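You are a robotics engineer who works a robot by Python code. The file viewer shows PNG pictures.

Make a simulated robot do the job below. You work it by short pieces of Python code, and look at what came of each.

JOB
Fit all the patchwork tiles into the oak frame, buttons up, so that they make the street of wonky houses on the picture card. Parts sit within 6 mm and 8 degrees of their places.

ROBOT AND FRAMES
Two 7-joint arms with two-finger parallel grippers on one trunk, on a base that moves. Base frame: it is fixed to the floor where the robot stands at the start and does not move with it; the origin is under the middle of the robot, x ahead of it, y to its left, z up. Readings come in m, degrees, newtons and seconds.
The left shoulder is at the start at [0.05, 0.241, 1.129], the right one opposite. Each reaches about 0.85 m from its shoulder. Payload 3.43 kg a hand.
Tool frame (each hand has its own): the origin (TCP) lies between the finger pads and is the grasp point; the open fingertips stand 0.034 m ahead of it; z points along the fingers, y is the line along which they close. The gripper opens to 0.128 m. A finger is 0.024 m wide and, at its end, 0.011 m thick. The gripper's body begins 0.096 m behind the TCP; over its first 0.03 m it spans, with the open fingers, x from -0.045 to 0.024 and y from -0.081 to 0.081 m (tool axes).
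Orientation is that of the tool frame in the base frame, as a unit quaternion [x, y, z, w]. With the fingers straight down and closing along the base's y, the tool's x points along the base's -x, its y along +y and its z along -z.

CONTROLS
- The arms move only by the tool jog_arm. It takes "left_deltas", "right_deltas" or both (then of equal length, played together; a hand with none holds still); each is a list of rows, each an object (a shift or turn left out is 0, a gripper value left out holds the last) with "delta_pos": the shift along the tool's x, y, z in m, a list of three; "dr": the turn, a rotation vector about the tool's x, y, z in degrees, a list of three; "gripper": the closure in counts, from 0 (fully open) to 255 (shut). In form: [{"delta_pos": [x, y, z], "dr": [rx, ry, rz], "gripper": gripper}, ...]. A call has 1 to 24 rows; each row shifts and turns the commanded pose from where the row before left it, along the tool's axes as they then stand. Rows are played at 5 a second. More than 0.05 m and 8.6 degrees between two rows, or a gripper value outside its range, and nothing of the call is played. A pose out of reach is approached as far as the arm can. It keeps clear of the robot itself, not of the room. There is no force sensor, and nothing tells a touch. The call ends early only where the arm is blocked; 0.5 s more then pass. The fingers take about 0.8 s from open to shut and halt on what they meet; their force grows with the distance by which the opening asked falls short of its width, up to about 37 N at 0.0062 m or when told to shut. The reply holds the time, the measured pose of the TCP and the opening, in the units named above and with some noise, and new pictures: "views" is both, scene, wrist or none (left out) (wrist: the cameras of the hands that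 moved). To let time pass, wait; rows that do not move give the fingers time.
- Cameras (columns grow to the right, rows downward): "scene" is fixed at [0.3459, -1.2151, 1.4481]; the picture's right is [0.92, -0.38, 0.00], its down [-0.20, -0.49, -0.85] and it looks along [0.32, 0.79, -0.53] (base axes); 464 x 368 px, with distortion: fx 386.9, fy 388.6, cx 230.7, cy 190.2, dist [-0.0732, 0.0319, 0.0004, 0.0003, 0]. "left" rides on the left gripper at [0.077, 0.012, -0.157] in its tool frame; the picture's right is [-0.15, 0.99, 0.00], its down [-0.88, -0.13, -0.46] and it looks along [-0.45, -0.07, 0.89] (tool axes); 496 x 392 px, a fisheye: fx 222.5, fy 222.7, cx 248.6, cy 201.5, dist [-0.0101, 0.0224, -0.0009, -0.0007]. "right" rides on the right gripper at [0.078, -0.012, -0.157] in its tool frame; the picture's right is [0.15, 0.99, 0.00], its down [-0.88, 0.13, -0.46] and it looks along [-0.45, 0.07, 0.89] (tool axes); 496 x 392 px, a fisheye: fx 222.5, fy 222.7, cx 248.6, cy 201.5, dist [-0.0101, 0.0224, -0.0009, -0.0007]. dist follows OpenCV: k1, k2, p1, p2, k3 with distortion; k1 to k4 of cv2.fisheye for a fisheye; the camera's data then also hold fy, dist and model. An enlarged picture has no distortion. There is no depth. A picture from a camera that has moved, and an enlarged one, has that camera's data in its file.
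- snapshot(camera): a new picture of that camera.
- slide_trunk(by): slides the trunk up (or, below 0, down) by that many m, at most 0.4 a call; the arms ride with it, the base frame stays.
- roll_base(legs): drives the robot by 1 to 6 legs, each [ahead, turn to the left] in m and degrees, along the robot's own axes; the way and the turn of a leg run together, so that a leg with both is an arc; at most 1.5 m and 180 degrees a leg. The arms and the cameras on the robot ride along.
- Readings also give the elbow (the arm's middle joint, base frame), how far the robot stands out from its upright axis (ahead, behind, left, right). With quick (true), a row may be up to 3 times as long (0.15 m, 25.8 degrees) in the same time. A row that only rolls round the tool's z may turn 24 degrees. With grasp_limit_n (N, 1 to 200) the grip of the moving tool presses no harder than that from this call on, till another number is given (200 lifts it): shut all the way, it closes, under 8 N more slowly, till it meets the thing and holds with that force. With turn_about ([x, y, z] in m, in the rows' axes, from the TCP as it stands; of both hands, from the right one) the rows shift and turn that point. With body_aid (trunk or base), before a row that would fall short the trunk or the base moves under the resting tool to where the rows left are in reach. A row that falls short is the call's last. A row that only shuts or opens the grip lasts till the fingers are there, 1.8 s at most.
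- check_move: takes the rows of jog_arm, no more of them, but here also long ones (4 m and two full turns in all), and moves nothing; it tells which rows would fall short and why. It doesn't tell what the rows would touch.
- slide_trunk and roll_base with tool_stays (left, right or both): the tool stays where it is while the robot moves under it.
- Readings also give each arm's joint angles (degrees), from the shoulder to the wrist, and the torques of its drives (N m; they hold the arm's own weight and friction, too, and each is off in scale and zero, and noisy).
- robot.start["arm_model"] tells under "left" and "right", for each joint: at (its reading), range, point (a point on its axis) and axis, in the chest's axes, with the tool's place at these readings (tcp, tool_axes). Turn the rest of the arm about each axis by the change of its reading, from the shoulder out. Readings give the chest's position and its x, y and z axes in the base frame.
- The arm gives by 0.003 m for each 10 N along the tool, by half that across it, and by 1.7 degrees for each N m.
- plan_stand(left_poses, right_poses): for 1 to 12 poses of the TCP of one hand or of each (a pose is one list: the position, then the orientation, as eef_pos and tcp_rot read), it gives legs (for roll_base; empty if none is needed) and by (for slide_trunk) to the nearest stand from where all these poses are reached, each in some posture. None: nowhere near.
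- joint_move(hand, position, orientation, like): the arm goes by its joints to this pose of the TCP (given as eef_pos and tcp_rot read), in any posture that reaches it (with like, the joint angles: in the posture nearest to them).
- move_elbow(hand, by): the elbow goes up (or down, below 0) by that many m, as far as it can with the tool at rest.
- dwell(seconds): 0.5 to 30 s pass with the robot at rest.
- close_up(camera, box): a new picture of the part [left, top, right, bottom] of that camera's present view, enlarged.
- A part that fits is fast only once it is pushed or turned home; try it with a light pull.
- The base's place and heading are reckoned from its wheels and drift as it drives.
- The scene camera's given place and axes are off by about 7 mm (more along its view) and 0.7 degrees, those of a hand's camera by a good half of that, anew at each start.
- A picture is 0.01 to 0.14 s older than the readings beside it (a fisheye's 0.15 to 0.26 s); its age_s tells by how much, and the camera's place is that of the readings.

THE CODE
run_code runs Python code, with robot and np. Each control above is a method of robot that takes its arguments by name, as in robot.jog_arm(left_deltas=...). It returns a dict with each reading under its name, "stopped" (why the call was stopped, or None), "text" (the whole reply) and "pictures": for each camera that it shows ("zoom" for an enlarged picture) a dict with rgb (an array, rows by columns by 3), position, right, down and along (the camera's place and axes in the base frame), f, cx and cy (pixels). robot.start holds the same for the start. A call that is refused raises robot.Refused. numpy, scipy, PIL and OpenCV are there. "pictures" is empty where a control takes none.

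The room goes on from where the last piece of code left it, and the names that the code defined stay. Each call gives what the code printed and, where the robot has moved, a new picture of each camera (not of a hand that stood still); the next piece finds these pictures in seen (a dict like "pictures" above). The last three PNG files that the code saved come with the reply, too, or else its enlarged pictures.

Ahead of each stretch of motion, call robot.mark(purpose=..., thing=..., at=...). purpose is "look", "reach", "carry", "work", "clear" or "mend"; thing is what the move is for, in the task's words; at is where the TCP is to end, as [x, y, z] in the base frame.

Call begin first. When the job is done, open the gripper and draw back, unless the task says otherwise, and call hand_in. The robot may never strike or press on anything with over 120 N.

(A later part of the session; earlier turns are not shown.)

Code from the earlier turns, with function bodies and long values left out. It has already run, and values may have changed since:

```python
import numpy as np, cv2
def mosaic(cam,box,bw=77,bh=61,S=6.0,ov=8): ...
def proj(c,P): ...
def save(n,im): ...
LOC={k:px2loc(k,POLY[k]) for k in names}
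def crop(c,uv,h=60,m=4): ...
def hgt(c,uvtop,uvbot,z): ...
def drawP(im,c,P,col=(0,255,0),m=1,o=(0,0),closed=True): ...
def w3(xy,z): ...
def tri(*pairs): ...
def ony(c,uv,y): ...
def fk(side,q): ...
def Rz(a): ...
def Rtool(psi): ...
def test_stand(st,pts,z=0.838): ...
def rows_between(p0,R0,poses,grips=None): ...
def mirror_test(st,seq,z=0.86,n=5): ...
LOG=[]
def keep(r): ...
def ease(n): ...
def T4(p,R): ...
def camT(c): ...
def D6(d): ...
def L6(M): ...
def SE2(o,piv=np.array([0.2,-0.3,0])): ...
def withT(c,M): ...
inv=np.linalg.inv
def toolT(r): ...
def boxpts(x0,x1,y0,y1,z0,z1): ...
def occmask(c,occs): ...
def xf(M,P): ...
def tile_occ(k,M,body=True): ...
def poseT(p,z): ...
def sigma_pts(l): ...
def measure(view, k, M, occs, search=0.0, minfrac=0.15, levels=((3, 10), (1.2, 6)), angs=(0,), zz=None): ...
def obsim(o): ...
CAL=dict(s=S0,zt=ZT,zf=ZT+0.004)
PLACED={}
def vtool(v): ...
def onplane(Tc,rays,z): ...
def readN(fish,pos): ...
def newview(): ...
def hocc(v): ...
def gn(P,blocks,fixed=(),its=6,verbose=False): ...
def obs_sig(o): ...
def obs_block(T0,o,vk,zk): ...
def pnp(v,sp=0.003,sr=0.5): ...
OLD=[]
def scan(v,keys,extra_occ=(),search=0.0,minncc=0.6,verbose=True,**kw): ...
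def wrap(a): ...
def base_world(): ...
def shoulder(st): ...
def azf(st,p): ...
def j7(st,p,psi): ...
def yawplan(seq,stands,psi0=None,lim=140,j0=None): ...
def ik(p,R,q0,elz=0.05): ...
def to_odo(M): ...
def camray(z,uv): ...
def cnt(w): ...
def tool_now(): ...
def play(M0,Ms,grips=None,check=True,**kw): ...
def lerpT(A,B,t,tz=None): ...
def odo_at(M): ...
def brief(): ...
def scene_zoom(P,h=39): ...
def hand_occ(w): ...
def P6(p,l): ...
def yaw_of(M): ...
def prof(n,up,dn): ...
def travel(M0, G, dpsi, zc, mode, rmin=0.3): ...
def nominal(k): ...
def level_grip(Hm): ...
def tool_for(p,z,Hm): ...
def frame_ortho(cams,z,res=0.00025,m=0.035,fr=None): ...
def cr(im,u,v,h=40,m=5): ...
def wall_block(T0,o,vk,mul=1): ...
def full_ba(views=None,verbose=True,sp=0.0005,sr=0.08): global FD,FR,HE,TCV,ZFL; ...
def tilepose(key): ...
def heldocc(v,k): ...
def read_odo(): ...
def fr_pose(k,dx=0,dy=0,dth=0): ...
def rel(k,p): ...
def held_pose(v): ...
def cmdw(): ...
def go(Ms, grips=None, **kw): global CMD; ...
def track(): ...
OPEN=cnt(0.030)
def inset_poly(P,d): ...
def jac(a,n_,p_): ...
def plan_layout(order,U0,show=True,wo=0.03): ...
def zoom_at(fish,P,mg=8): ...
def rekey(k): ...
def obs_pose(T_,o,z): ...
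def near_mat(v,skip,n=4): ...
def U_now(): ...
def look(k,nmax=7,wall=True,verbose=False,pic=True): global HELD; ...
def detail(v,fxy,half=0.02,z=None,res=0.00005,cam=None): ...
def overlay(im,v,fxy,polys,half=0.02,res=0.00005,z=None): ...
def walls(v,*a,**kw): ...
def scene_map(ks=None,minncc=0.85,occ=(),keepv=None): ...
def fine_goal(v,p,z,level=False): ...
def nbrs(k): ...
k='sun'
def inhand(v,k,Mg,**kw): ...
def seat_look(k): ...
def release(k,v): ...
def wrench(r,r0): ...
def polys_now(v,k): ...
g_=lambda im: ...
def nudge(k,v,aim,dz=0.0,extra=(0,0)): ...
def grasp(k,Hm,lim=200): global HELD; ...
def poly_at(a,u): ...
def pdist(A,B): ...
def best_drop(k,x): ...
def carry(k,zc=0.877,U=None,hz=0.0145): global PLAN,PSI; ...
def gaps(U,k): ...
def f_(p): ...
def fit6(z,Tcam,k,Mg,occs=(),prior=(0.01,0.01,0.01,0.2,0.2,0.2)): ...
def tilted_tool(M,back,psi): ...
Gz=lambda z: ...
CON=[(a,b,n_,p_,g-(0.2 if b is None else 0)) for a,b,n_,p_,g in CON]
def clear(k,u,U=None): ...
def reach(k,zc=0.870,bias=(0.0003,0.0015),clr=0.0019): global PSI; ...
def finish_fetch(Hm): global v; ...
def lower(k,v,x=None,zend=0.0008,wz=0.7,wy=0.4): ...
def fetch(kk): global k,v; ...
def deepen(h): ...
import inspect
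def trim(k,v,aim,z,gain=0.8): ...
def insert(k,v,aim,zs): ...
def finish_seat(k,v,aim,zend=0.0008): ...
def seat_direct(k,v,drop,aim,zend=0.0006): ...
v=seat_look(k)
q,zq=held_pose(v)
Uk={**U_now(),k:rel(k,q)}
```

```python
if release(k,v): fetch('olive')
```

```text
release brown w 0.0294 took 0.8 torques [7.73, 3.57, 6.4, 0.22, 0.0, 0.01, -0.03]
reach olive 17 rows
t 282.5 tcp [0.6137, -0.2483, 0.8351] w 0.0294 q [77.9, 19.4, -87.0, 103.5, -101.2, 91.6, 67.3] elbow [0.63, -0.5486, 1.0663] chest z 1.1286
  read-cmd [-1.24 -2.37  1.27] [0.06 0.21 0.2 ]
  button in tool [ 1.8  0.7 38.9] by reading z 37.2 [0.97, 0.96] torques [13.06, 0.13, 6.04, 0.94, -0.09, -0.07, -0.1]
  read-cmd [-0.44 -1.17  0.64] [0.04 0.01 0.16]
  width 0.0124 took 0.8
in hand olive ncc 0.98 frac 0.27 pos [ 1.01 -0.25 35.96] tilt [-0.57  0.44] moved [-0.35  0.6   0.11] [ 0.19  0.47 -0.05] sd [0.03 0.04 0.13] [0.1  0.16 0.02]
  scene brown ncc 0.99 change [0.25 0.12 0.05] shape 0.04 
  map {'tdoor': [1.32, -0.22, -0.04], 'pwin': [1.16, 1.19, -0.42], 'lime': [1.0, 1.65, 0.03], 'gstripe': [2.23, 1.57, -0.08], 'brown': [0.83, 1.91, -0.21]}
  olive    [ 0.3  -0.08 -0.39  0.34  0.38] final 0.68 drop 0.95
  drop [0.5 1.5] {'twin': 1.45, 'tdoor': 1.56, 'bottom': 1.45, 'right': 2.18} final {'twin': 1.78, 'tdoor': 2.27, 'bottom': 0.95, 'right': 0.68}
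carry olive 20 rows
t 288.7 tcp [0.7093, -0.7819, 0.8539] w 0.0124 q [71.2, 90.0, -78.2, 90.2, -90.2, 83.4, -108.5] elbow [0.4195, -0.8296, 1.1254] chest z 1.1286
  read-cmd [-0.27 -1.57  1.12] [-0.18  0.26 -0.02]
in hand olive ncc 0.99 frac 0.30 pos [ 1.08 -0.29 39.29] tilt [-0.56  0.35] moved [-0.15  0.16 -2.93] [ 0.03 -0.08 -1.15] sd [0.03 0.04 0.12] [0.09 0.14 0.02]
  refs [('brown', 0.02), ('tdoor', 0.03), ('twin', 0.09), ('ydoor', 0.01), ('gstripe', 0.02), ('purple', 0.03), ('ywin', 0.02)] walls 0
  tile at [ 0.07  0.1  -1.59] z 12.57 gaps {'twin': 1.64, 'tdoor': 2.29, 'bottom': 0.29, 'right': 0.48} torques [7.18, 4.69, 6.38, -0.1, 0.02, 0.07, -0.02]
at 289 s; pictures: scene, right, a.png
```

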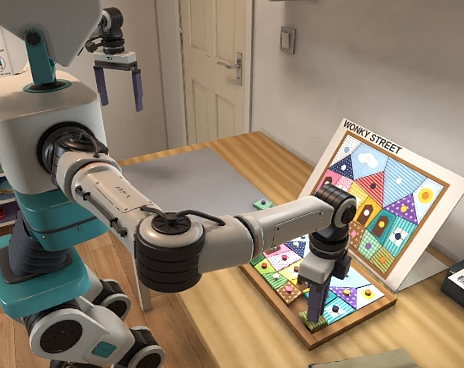

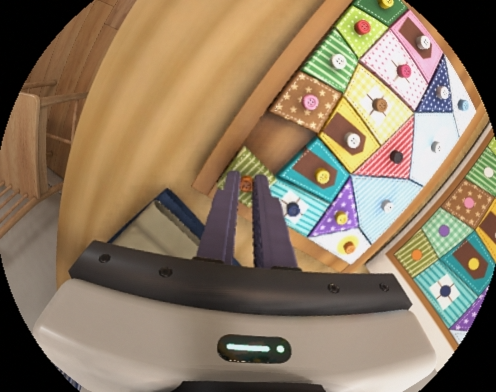

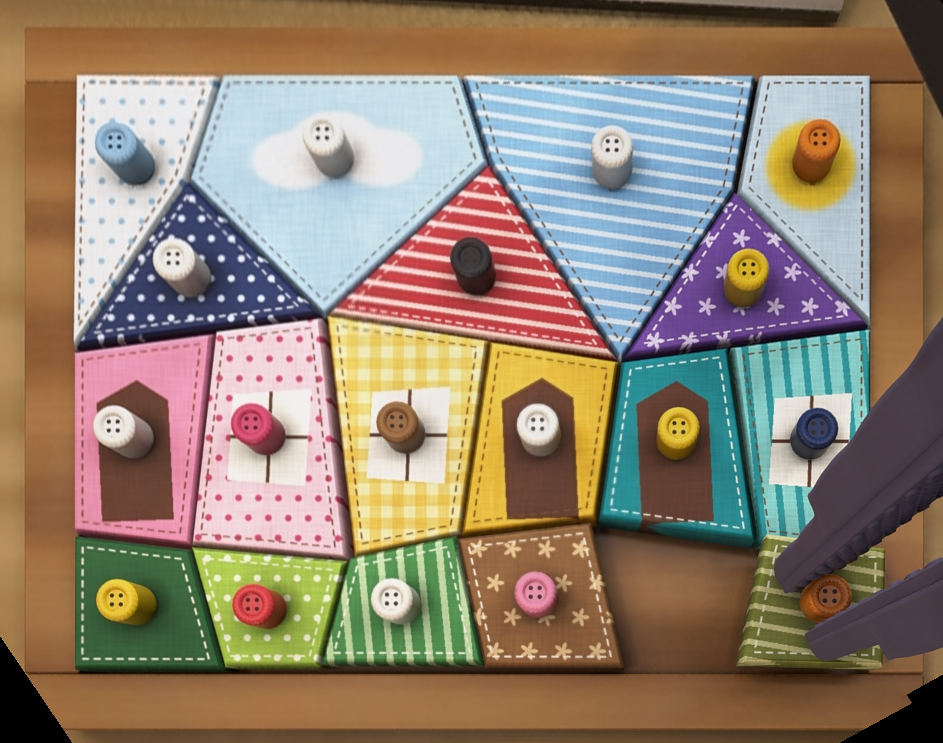

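```python
v=trim(k,v,[0.75,1.2,-0.45],0.0118,1.0)
```

```text
read-cmd [ 0.69 -2.47  1.4 ] [-0.26  0.3  -0.06]
in hand olive ncc 0.99 frac 0.30 pos [ 0.94 -0.26 39.68] tilt [-0.3   0.14] moved [-0.01  0.02  0.  ] [-0.14 -0.31 -0.  ] sd [0.03 0.04 0.12] [0.09 0.14 0.02]
  refs [('brown', 0.01), ('tdoor', 0.01), ('twin', 0.08), ('ydoor', 0.05), ('gstripe', 0.02), ('purple', 0.01), ('ywin', 0.04)] walls 0
  tile at [ 0.87  0.94 -0.43] z 12.34 gaps {'twin': 1.34, 'tdoor': 1.41, 'bottom': 1.51, 'right': 1.69} torques [7.14, 4.63, 6.24, -0.07, 0.02, 0.06, -0.02]
at 290 s; pictures: scene, a.png
```

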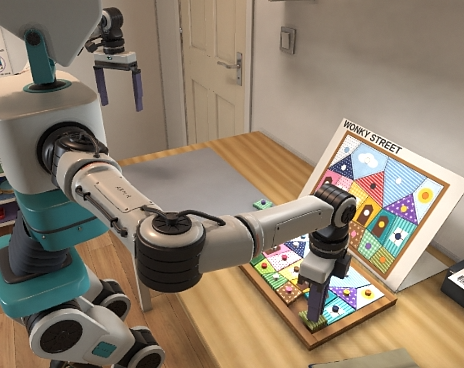

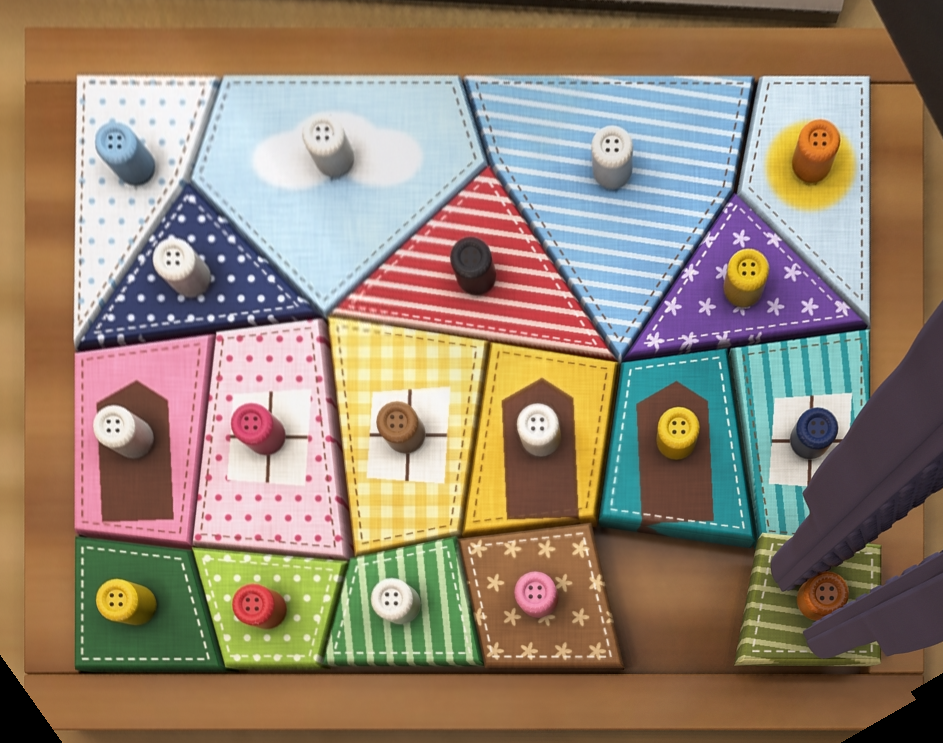

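```python
v=seat_direct(k,v,[0.8,0.94,-0.43],[0.4,-0.25,-0.4],zend=0.0009)
```

```text
read-cmd [ 0.83 -1.64  2.03] [-0.25  0.32 -0.05]
  scene: no match tdoor None
in hand olive ncc 0.99 frac 0.30 pos [ 0.95 -0.24 39.72] tilt [-0.25  0.1 ] moved [-0.08  0.15  0.36] [-0.02 -0.06  0.01] sd [0.03 0.04 0.12] [0.09 0.14 0.02]
  refs [('brown', 0.05), ('tdoor', 0.03), ('twin', 0.06), ('ydoor', 0.01), ('gstripe', 0.02), ('purple', 0.02), ('ywin', 0.04)] walls 0
  tile at [ 1.3  -0.03 -0.43] z 0.64 gaps {'twin': 0.81, 'tdoor': 1.4, 'bottom': 1.94, 'right': 0.72} torques [7.17, 5.0, 6.3, -0.07, 0.03, 0.05, -0.03]
  seat err [ 0.81 -1.25  2.11] -0.05
at 293 s; pictures: scene, right, a.png
```

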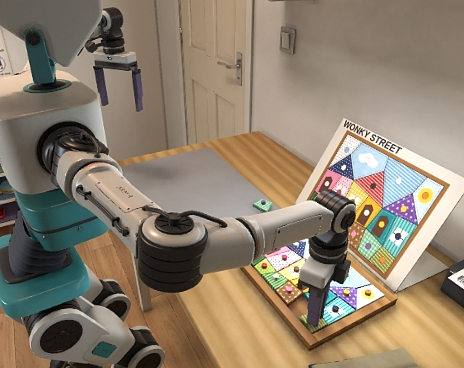

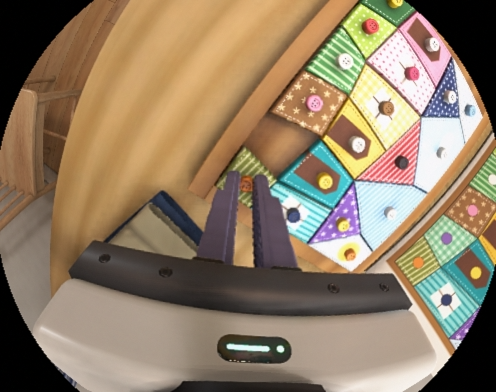

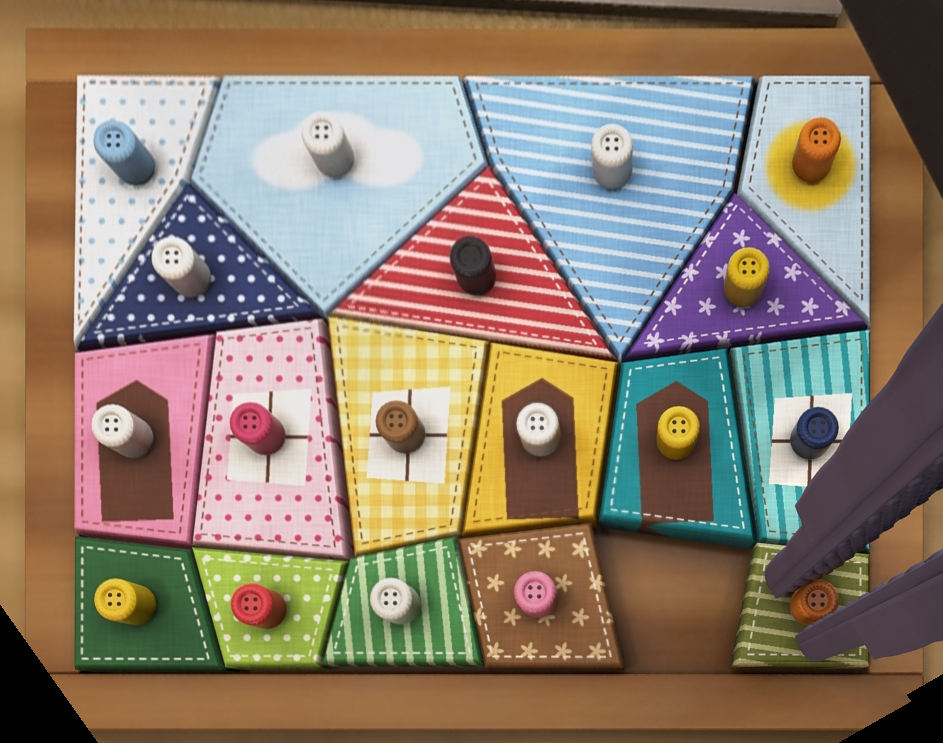

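```python
if release(k,v): fetch('mint')
```

```text
release olive w 0.0297 took 0.6 torques [6.91, 4.85, 6.35, -0.05, -0.01, 0.06, -0.03]
reach mint 17 rows
t 297.3 tcp [0.8175, -0.3343, 0.8341] w 0.0297 q [77.8, 22.8, -79.2, 65.4, -102.6, 91.1, -69.8] elbow [0.6285, -0.5676, 1.072] chest z 1.1306
  read-cmd [-1.54 -1.99  0.26] [-0.17  0.34 -0.01]
  button in tool [-1.2  0.7 38.6] by reading z 36.2 [0.95] torques [16.75, 0.04, 5.47, 1.47, -0.03, 0.0, 0.02]
  width 0.0128 took 0.9
in hand mint ncc 0.96 frac 0.23 pos [-1.33  0.16 36.54] tilt [-0.43 -0.51] moved [-0.56  2.01 -0.59] [-0.32  0.13  0.32] sd [0.02 0.05 0.13] [0.11 0.17 0.05]
  scene olive ncc 0.99 change [-0.14  0.01  0.04] shape 0.04 
  map {'pwin': [1.16, 1.19, -0.43], 'lime': [0.99, 1.66, 0.03], 'gstripe': [2.19, 1.59, -0.12], 'brown': [0.8, 1.98, -0.24], 'olive': [1.16, -0.03, -0.38]}
  mint     [ 0.72  0.45 -0.43  0.07  0.06] final 1.26 drop 1.19
  drop [0.08 0.41] {'twin': 2.9, 'ydoor': 1.68, 'tdoor': 1.45, 'brown': 2.07, 'olive': 1.75, 'bottom': 1.46} final {'twin': 2.6, 'ydoor': 1.94, 'tdoor': 1.46, 'brown': 2.45, 'olive': 1.34, 'bottom': 1.38}
carry mint 30 rows
t 305.5 tcp [0.7074, -0.7377, 0.8549] w 0.0128 q [60.0, 88.5, -66.3, 97.0, -91.6, 84.0, 100.5] elbow [0.4249, -0.8291, 1.1212] chest z 1.1306
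  read-cmd [-0.09 -0.69  1.54] [-0.3   0.13 -0.02]
in hand mint ncc 0.95 frac 0.23 pos [-1.33  0.17 36.58] tilt [-0.32 -0.66] moved [-0.36 -0.21  0.35] [0.1  0.16 0.04] sd [0.02 0.06 0.15] [0.13 0.21 0.05]
  refs [('olive', 0.02), ('twin', 0.03), ('tdoor', 0.01), ('brown', 0.03), ('ydoor', 0.03), ('purple', 0.01), ('gstripe', 0.01)] walls 0
  tile at [ 0.16  0.17 -0.42] z 16.16 gaps {'twin': 2.78, 'ydoor': 2.56, 'tdoor': 1.98, 'brown': 2.62, 'olive': 0.91, 'bottom': 0.82} torques [7.21, 6.84, 6.34, 0.06, -0.01, 0.06, -0.04]
at 306 s; pictures: scene, right, a.png
```

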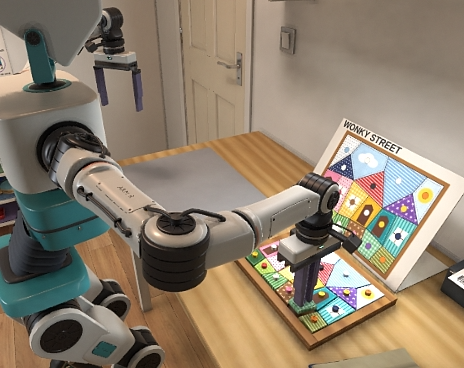

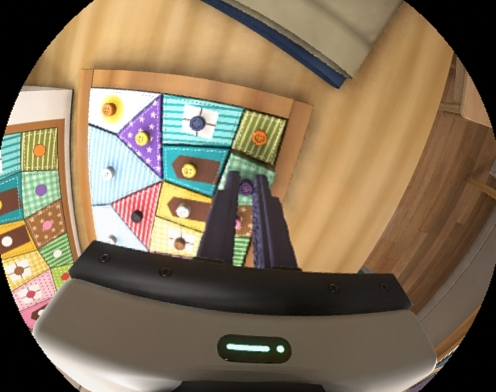

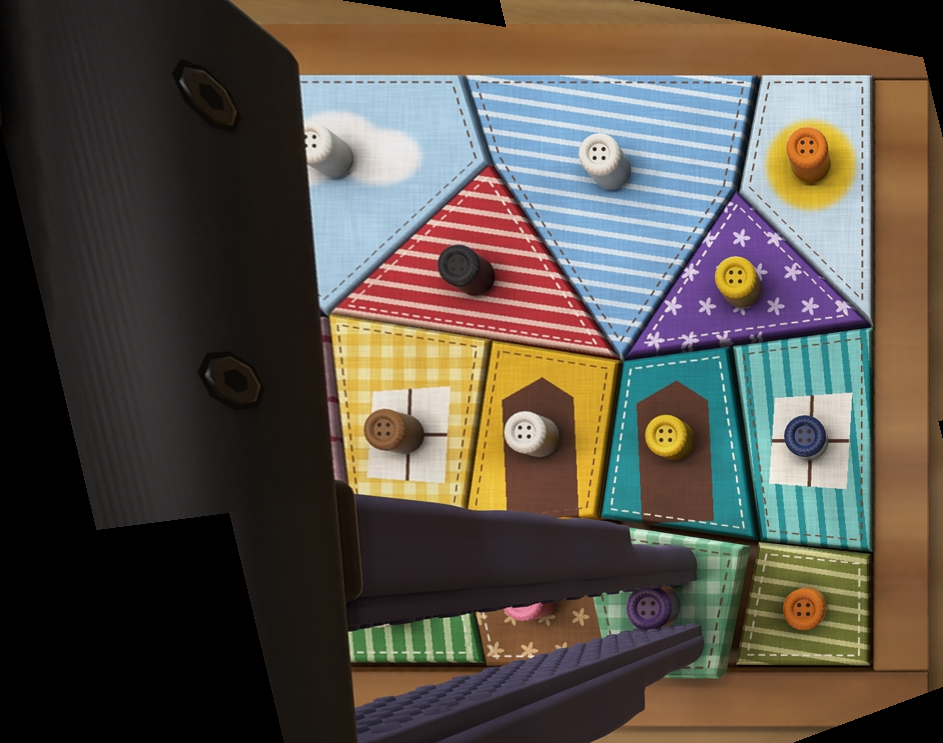

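```python
v=trim(k,v,[0.8,0.95,-0.43],0.0118,1.0)
```

```text
read-cmd [-0.54 -0.33  1.6 ] [-0.24  0.26 -0.05]
in hand mint ncc 0.95 frac 0.23 pos [-1.33  0.17 36.59] tilt [-0.32 -0.67] moved [ 0.03 -0.16  0.39] [-0.01  0.01 -0.  ] sd [0.02 0.06 0.15] [0.13 0.2  0.05]
  refs [('olive', 0.03), ('twin', 0.03), ('tdoor', 0.05), ('brown', 0.07), ('ydoor', 0.08), ('purple', 0.05), ('gstripe', 0.04)] walls 0
  tile at [ 0.15  0.28 -0.4 ] z 12.47 gaps {'twin': 2.85, 'ydoor': 2.51, 'tdoor': 2.02, 'brown': 2.51, 'olive': 1.0, 'bottom': 0.82} torques [7.3, 6.39, 6.37, -0.01, -0.02, 0.04, -0.02]
at 307 s; pictures: scene, right, a.png
```

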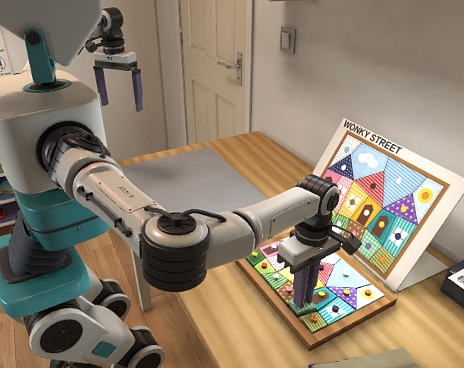

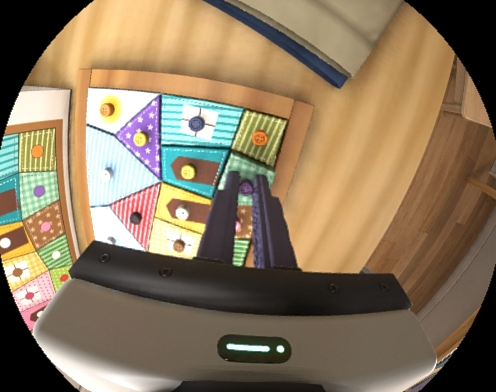

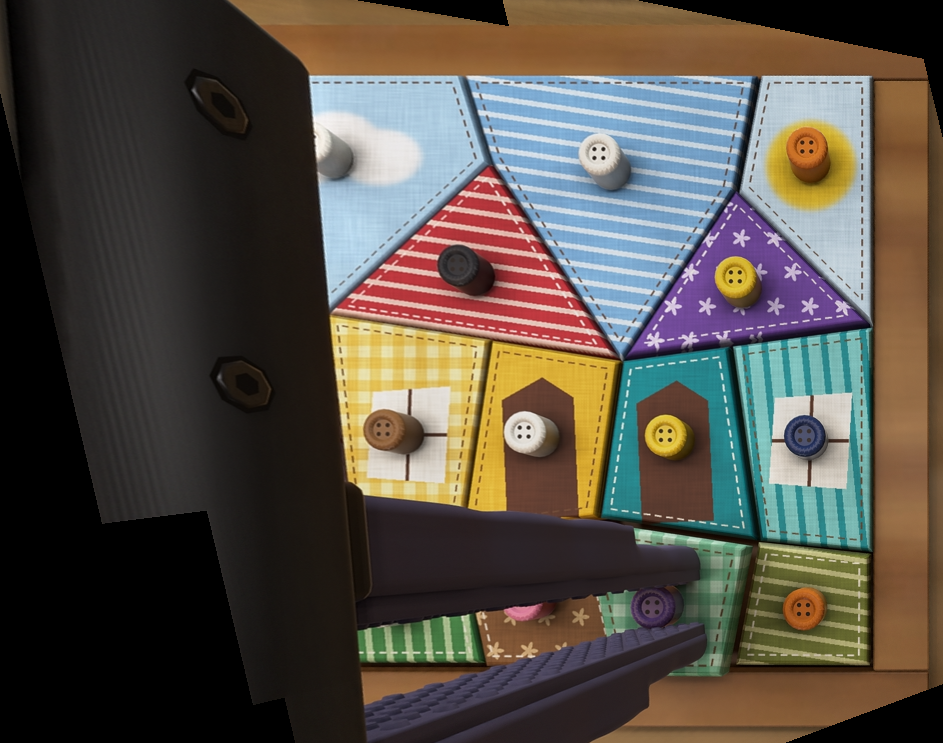

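```python
v=insert(k,v,[0.6,0.85,-0.42],[0.012,0.0113,0.0105,0.0095,0.0083,0.0068,0.0052])
```

```text
read-cmd [ 0.57 -0.35  0.47] [-0.25  0.11 -0.02]
in hand mint ncc 0.95 frac 0.23 pos [-1.32  0.17 36.59] tilt [-0.29 -0.71] moved [ 0.04 -0.18  0.4 ] [0.03 0.04 0.  ] sd [0.02 0.06 0.15] [0.13 0.21 0.05]
  refs [('olive', 0.02), ('twin', 0.02), ('tdoor', 0.03), ('brown', 0.09), ('ydoor', 0.06), ('purple', 0.03), ('gstripe', 0.03)] walls 0
  tile at [ 1.35  1.16 -0.44] z 4.31 gaps {'twin': 2.94, 'ydoor': 1.05, 'tdoor': 0.96, 'brown': 1.89, 'olive': 2.07, 'bottom': 2.0} torques [7.63, 7.11, 6.36, 0.2, -0.02, 0.04, -0.02]
at 309 s; pictures: scene, right, a.png
```

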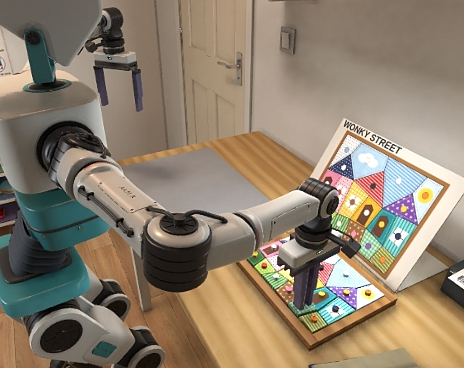

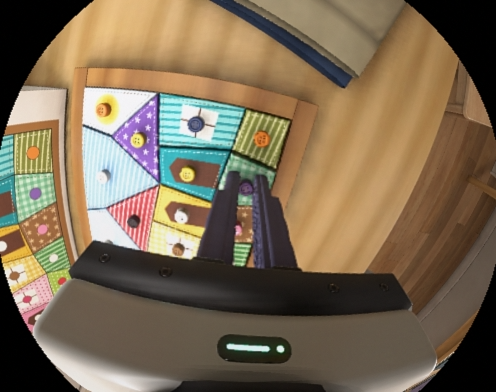

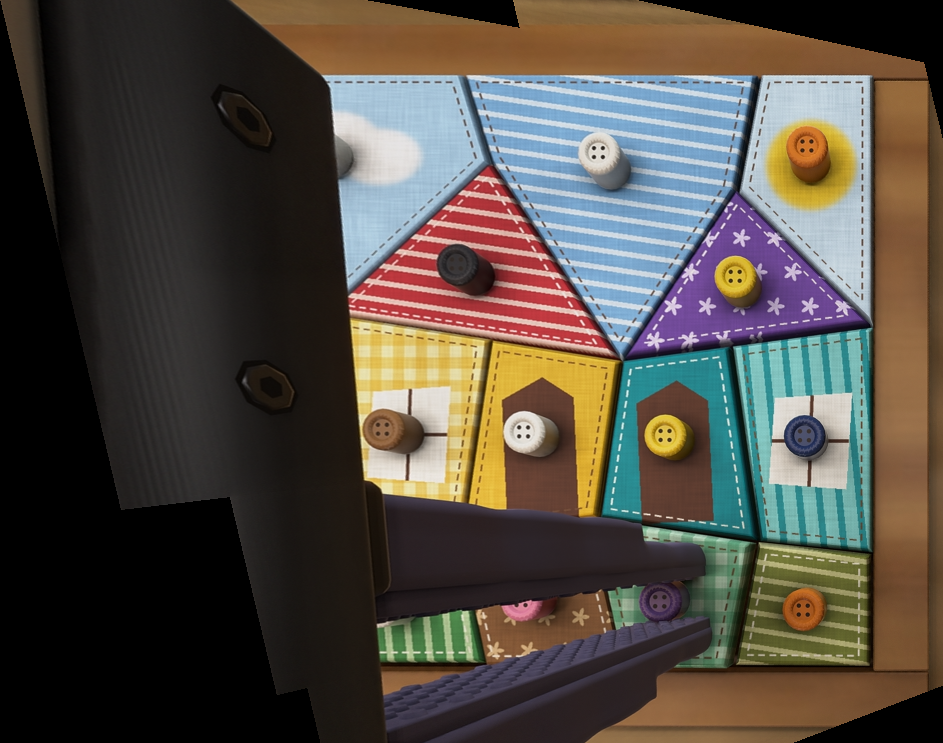

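```python
v=finish_seat(k,v,[0.9,0.8,-0.4],zend=0.0003)
```

```text
read-cmd [ 0.48 -0.05  0.38] [-0.23  0.06 -0.15]
  scene: no match ydoor None
in hand mint ncc 0.95 frac 0.23 pos [-1.3   0.18 36.56] tilt [-0.29 -0.71] moved [ 0.03 -0.18  0.42] [0. 0. 0.] sd [0.02 0.06 0.15] [0.13 0.21 0.05]
  refs [('olive', 0.02), ('twin', 0.02), ('tdoor', 0.05), ('brown', 0.02), ('ydoor', 0.01), ('purple', 0.01), ('gstripe', 0.04)] walls 0
  tile at [ 0.2   1.31 -0.45] z 0.20 gaps {'twin': 3.59, 'ydoor': 2.14, 'tdoor': 2.11, 'brown': 1.49, 'olive': 2.0, 'bottom': 0.86} torques [7.39, 6.55, 6.32, 0.04, -0.01, 0.05, -0.05]
  seat err [-0.63 -0.4   1.37] -0.06
at 311 s; pictures: scene, right, a.png
```

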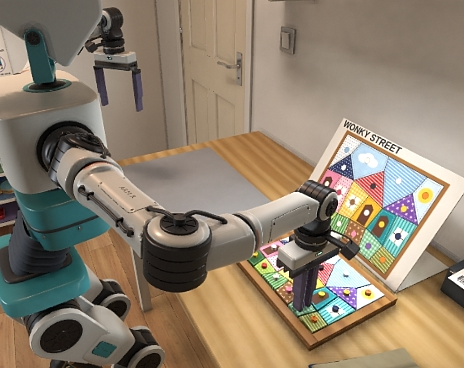

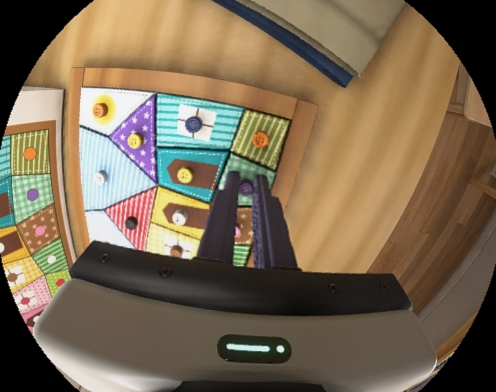

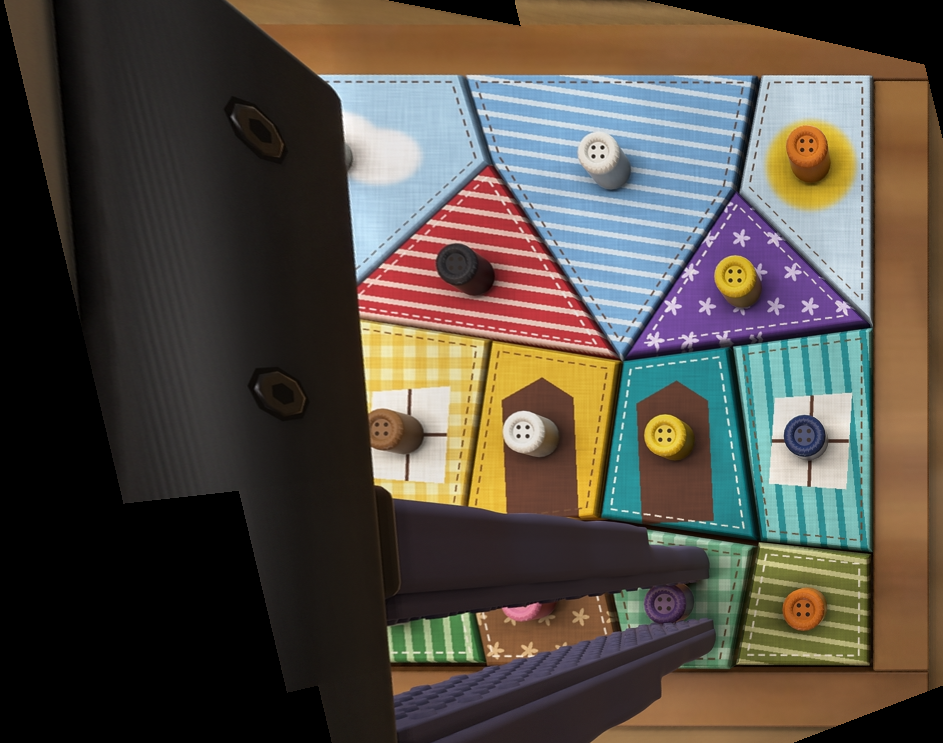

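```python
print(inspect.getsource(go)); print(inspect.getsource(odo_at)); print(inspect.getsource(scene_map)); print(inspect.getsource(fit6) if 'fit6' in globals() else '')
print(LOG[-1]['left_eef_pos'], LOG[-1]['left_width'], LOG[-1]['right_eef_pos'], OPEN)
print(cmdw().round(4))
```

```text
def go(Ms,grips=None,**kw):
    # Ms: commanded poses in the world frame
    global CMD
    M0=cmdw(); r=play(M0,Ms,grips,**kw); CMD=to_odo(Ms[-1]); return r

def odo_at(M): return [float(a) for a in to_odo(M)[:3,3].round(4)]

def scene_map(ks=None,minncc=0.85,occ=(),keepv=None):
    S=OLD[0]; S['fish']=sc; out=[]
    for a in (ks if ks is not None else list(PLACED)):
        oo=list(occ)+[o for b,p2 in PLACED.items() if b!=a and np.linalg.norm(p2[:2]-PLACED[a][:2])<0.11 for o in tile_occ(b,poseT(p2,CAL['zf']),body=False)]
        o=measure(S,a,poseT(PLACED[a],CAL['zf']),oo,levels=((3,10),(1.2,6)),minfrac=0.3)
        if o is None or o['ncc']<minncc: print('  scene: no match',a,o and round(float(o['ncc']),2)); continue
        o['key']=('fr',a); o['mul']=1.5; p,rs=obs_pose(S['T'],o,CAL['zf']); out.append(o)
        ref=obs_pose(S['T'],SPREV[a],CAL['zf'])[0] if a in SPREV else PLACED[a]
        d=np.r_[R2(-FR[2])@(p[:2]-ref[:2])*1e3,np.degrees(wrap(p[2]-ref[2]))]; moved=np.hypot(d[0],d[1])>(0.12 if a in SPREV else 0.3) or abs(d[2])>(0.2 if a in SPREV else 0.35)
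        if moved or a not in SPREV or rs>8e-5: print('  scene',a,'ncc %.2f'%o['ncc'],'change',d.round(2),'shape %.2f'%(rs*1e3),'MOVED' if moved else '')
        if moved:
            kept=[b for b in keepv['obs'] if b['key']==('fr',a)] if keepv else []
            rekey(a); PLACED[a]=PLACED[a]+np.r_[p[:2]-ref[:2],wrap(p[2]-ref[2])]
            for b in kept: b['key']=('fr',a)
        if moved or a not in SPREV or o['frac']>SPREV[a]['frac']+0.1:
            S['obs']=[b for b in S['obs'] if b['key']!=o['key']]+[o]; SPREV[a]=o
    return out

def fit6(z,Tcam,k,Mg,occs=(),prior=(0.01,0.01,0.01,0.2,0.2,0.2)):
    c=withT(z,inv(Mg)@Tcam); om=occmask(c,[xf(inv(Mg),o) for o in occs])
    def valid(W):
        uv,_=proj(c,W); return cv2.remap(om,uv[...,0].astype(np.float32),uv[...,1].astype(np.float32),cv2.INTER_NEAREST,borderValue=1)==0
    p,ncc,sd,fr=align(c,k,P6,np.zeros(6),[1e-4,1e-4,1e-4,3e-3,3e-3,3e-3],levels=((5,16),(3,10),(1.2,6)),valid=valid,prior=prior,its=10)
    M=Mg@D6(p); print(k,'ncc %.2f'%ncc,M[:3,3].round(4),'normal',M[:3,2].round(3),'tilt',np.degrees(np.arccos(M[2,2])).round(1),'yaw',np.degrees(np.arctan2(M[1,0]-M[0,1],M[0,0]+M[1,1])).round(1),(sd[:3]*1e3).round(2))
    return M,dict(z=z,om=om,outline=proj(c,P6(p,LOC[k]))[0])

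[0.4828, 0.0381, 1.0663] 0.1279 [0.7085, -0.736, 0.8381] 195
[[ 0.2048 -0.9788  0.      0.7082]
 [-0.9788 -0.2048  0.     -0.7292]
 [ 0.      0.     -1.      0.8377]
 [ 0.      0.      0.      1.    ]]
at 311 s; pictures: none, as the robot has not moved
```

```python
M0=cmdw()
offs=[(0,0,0.004),(0,0,0.012),(0,0,0.026),(-0.003,0.002,0.047),(-0.013,0.008,0.074),(-0.03,0.02,0.102),(-0.052,0.036,0.127),(-0.076,0.054,0.147),(-0.096,0.069,0.16),(-0.108,0.077,0.167),(-0.112,0.08,0.17)]
RET=[T4(M0[:3,3]+np.array(o),M0[:3,:3]) for o in offs]
rows=[];P=M0
for M in RET:
    d=inv(P)@M; rows.append({'delta_pos':[float(a) for a in d[:3,3]]}); P=M
print(robot.check_move(right_deltas=rows)['text'])
```

```text
every row is in reach
at 311 s; pictures: scene
```

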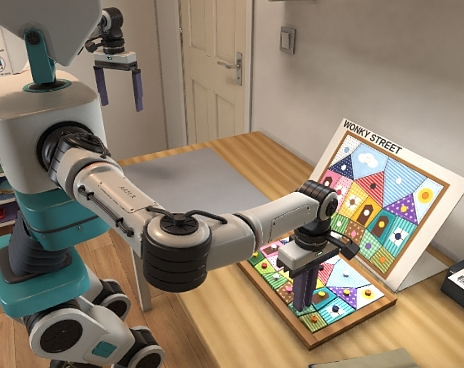

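```python
if release(k,v):
    robot.mark(purpose='clear',thing='patchwork tiles in the oak frame',at=odo_at(RET[-1]))
    go(RET,[OPEN,OPEN,OPEN,OPEN,140,80,20,0,0,0,0]); keep(robot.dwell(seconds=0.5)); brief()
    print(LOG[-1]['right_width'])
    scene_map()
    print({a:u.round(2).tolist() for a,u in U_now().items()})
    z=robot.close_up(camera='scene',box=[225,220,405,355])['pictures']['zoom']; save('a.png',z['rgb'])
```

```text
release mint w 0.0297 took 0.8 torques [7.16, 6.67, 6.17, 0.05, -0.03, 0.06, -0.03]
t 314.3 tcp [0.5983, -0.6587, 1.0104] w 0.1278 q [75.6, 96.7, -51.5, 123.9, -74.4, 109.0, 122.5] elbow [0.383, -0.8406, 1.1444] chest z 1.1252
0.1278
  scene mint ncc 0.98 change [ 0.07 -0.17 -0.08] shape 0.03 
{'white': [0.45, 0.23, -0.31], 'cloud': [0.55, 0.23, -0.02], 'bstripe': [0.48, -0.08, -0.08], 'sun': [0.47, -0.99, -0.06], 'navy': [1.44, 0.4, -0.33], 'red': [1.39, 0.09, -0.06], 'purple': [1.83, -0.48, -0.04], 'twin': [1.17, -0.79, -0.07], 'ydoor': [1.58, 0.08, -0.23], 'dgreen': [-0.02, 0.7, -0.14], 'pdoor': [0.78, 0.7, -0.02], 'ywin': [1.9, -0.13, -0.08], 'tdoor': [1.32, -0.24, -0.06], 'pwin': [1.16, 1.19, -0.43], 'lime': [0.99, 1.66, 0.03], 'gstripe': [2.19, 1.59, -0.12], 'brown': [0.81, 1.98, -0.23], 'olive': [1.16, 0.06, -0.4], 'mint': [0.2, 1.31, -0.45]}
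at 314 s; pictures: scene, right, a.png
```

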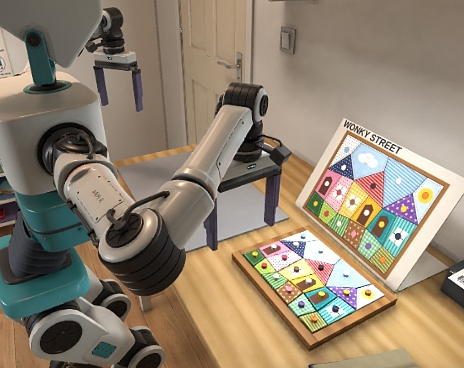

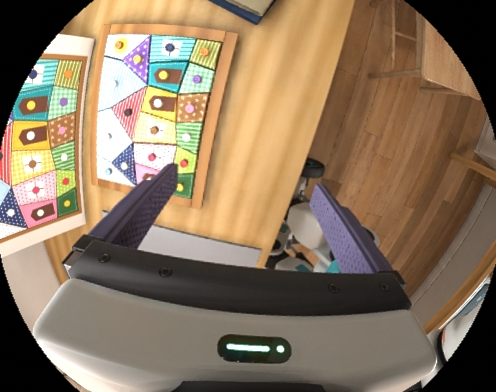

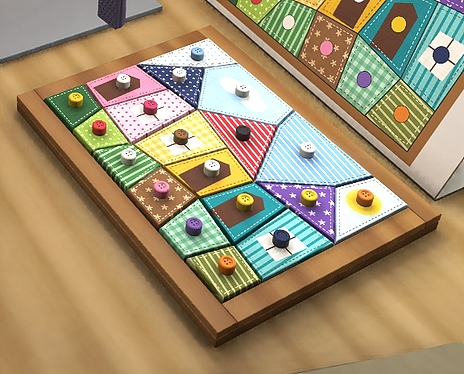

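```python
zs=mosaic('scene',[225,220,405,355]); Ts=OLD[0]['T']
import io, contextlib
for a in PLACED:
    Mg=poseT(PLACED[a],CAL['zf'])
    best=None
    for z_ in zs:
        c=withT(z_,Ts); uv=proj(c,xf(Mg,w3(LOC[a],0)))[0]; h,w=z_['rgb'].shape[:2]
        m=min(uv[:,0].min(),uv[:,1].min(),w-uv[:,0].max(),h-uv[:,1].max())
        if best is None or m>best[0]: best=(m,z_)
    oo=[o for b,p2 in PLACED.items() if b!=a and np.linalg.norm(p2[:2]-PLACED[a][:2])<0.11 for o in tile_occ(b,poseT(p2,CAL['zf']),body=False)]
    try:
        fit6(best[1],Ts,a,Mg,oo,prior=(0.002,0.002,0.002,0.1,0.1,0.1))
    except Exception as e: print(a,'err',e)
U=U_now(); print('max off %.1f mm, %.2f deg'%(max(np.hypot(*u[:2]) for u in U.values()),max(abs(u[2]) for u in U.values())), len(U))
save('a.png',frame_ortho([withT(z_,Ts) for z_ in zs],CAL['zf'],res=0.0004,m=0.03)[0])
z=robot.close_up(camera='scene',box=[290,110,464,295])['pictures']['zoom']; save('b.png',z['rgb'])
z=robot.close_up(camera='right',box=[0,10,260,245])['pictures']['zoom']; save('c.png',z['rgb'])
```

```text
white ncc 0.97 [ 0.8357 -0.5239  0.8023] normal [-0.003  0.001  1.   ] tilt 0.2 yaw 6.2 [0.12 0.13 0.14]
cloud ncc 0.96 [ 0.8467 -0.5923  0.8023] normal [ 0.    -0.001  1.   ] tilt 0.1 yaw 6.7 [0.05 0.05 0.06]
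bstripe ncc 0.97 [ 0.8533 -0.6894  0.8028] normal [-0.001 -0.002  1.   ] tilt 0.1 yaw 6.6 [0.07 0.06 0.08]
sun ncc 0.97 [ 0.8648 -0.757   0.8013] normal [-0.003 -0.     1.   ] tilt 0.2 yaw 6.5 [0.13 0.09 0.15]
navy ncc 0.98 [ 0.7996 -0.5473  0.8019] normal [ 0.001 -0.002  1.   ] tilt 0.1 yaw 6.4 [0.11 0.13 0.13]
red ncc 0.99 [ 0.8117 -0.646   0.802 ] normal [ 0.001 -0.001  1.   ] tilt 0.1 yaw 6.6 [0.11 0.11 0.14]
purple ncc 0.98 [ 0.818  -0.7391  0.8023] normal [ 0.002 -0.003  1.   ] tilt 0.2 yaw 6.7 [0.1  0.08 0.12]
twin ncc 0.99 [ 0.7699 -0.766   0.7992] normal [-0.002 -0.002  1.   ] tilt 0.2 yaw 6.6 [0.09 0.08 0.13]
ydoor ncc 0.98 [ 0.7594 -0.6739  0.801 ] normal [ 0.001 -0.002  1.   ] tilt 0.1 yaw 6.5 [0.1  0.1  0.14]
dgreen ncc 0.98 [ 0.685  -0.5393  0.7995] normal [-0.002  0.001  1.   ] tilt 0.2 yaw 6.5 [0.09 0.14 0.15]
pdoor ncc 0.98 [ 0.7424 -0.5329  0.8008] normal [-0.001  0.001  1.   ] tilt 0.1 yaw 6.6 [0.11 0.14 0.14]
ywin ncc 0.98 [ 0.7534 -0.6289  0.8031] normal [-0.003  0.002  1.   ] tilt 0.2 yaw 6.5 [0.08 0.09 0.1 ]
tdoor ncc 0.99 [ 0.7629 -0.7217  0.802 ] normal [-0.003  0.001  1.   ] tilt 0.2 yaw 6.5 [0.07 0.07 0.1 ]
pwin ncc 0.98 [ 0.7479 -0.5797  0.802 ] normal [ 0. -0.  1.] tilt 0.0 yaw 6.3 [0.07 0.09 0.1 ]
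lime ncc 0.98 [ 0.6889 -0.5847  0.7995] normal [ 0.    -0.002  1.   ] tilt 0.1 yaw 6.7 [0.16 0.23 0.26]
gstripe ncc 0.99 [ 0.6955 -0.6322  0.8008] normal [-0.004  0.003  1.   ] tilt 0.3 yaw 6.4 [0.12 0.15 0.19]
brown ncc 0.99 [ 0.7035 -0.6793  0.8003] normal [-0.001  0.001  1.   ] tilt 0.1 yaw 6.4 [0.08 0.09 0.12]
olive ncc 0.99 [ 0.7119 -0.7724  0.7991] normal [-0.004 -0.003  1.   ] tilt 0.3 yaw 6.2 [0.11 0.11 0.17]
mint ncc 0.98 [ 0.7076 -0.7278  0.8011] normal [-0.003  0.003  1.   ] tilt 0.2 yaw 6.0 [0.1  0.11 0.15]
max off 2.7 mm, 0.45 deg 19
at 314 s; pictures: a.png, b.png, c.png
```

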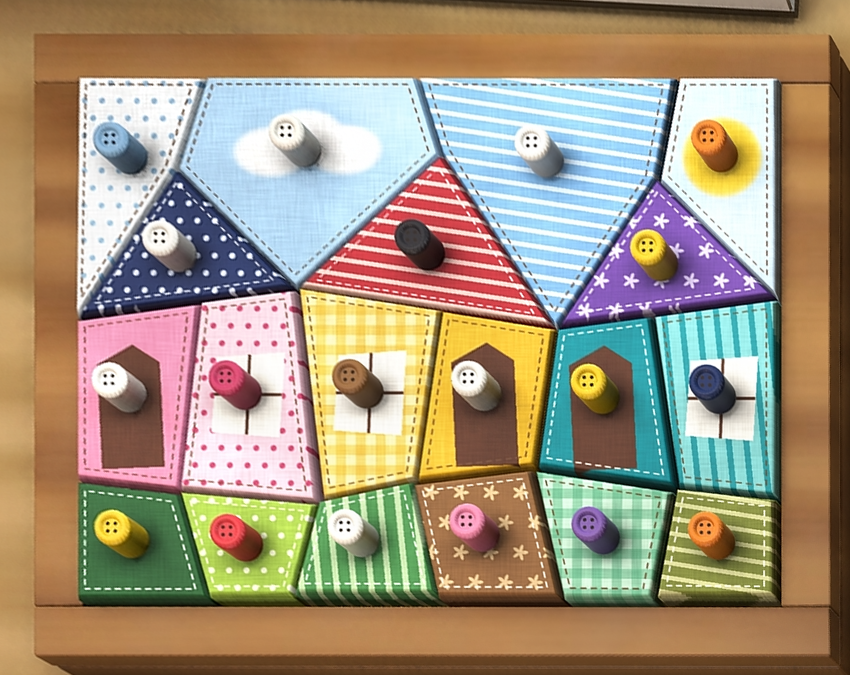

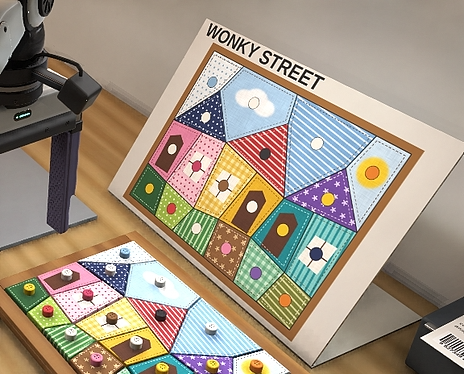

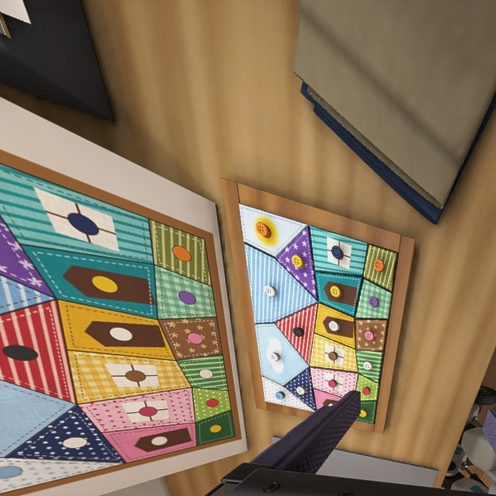

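Request:
hand_in()

```text
Handed in.
```

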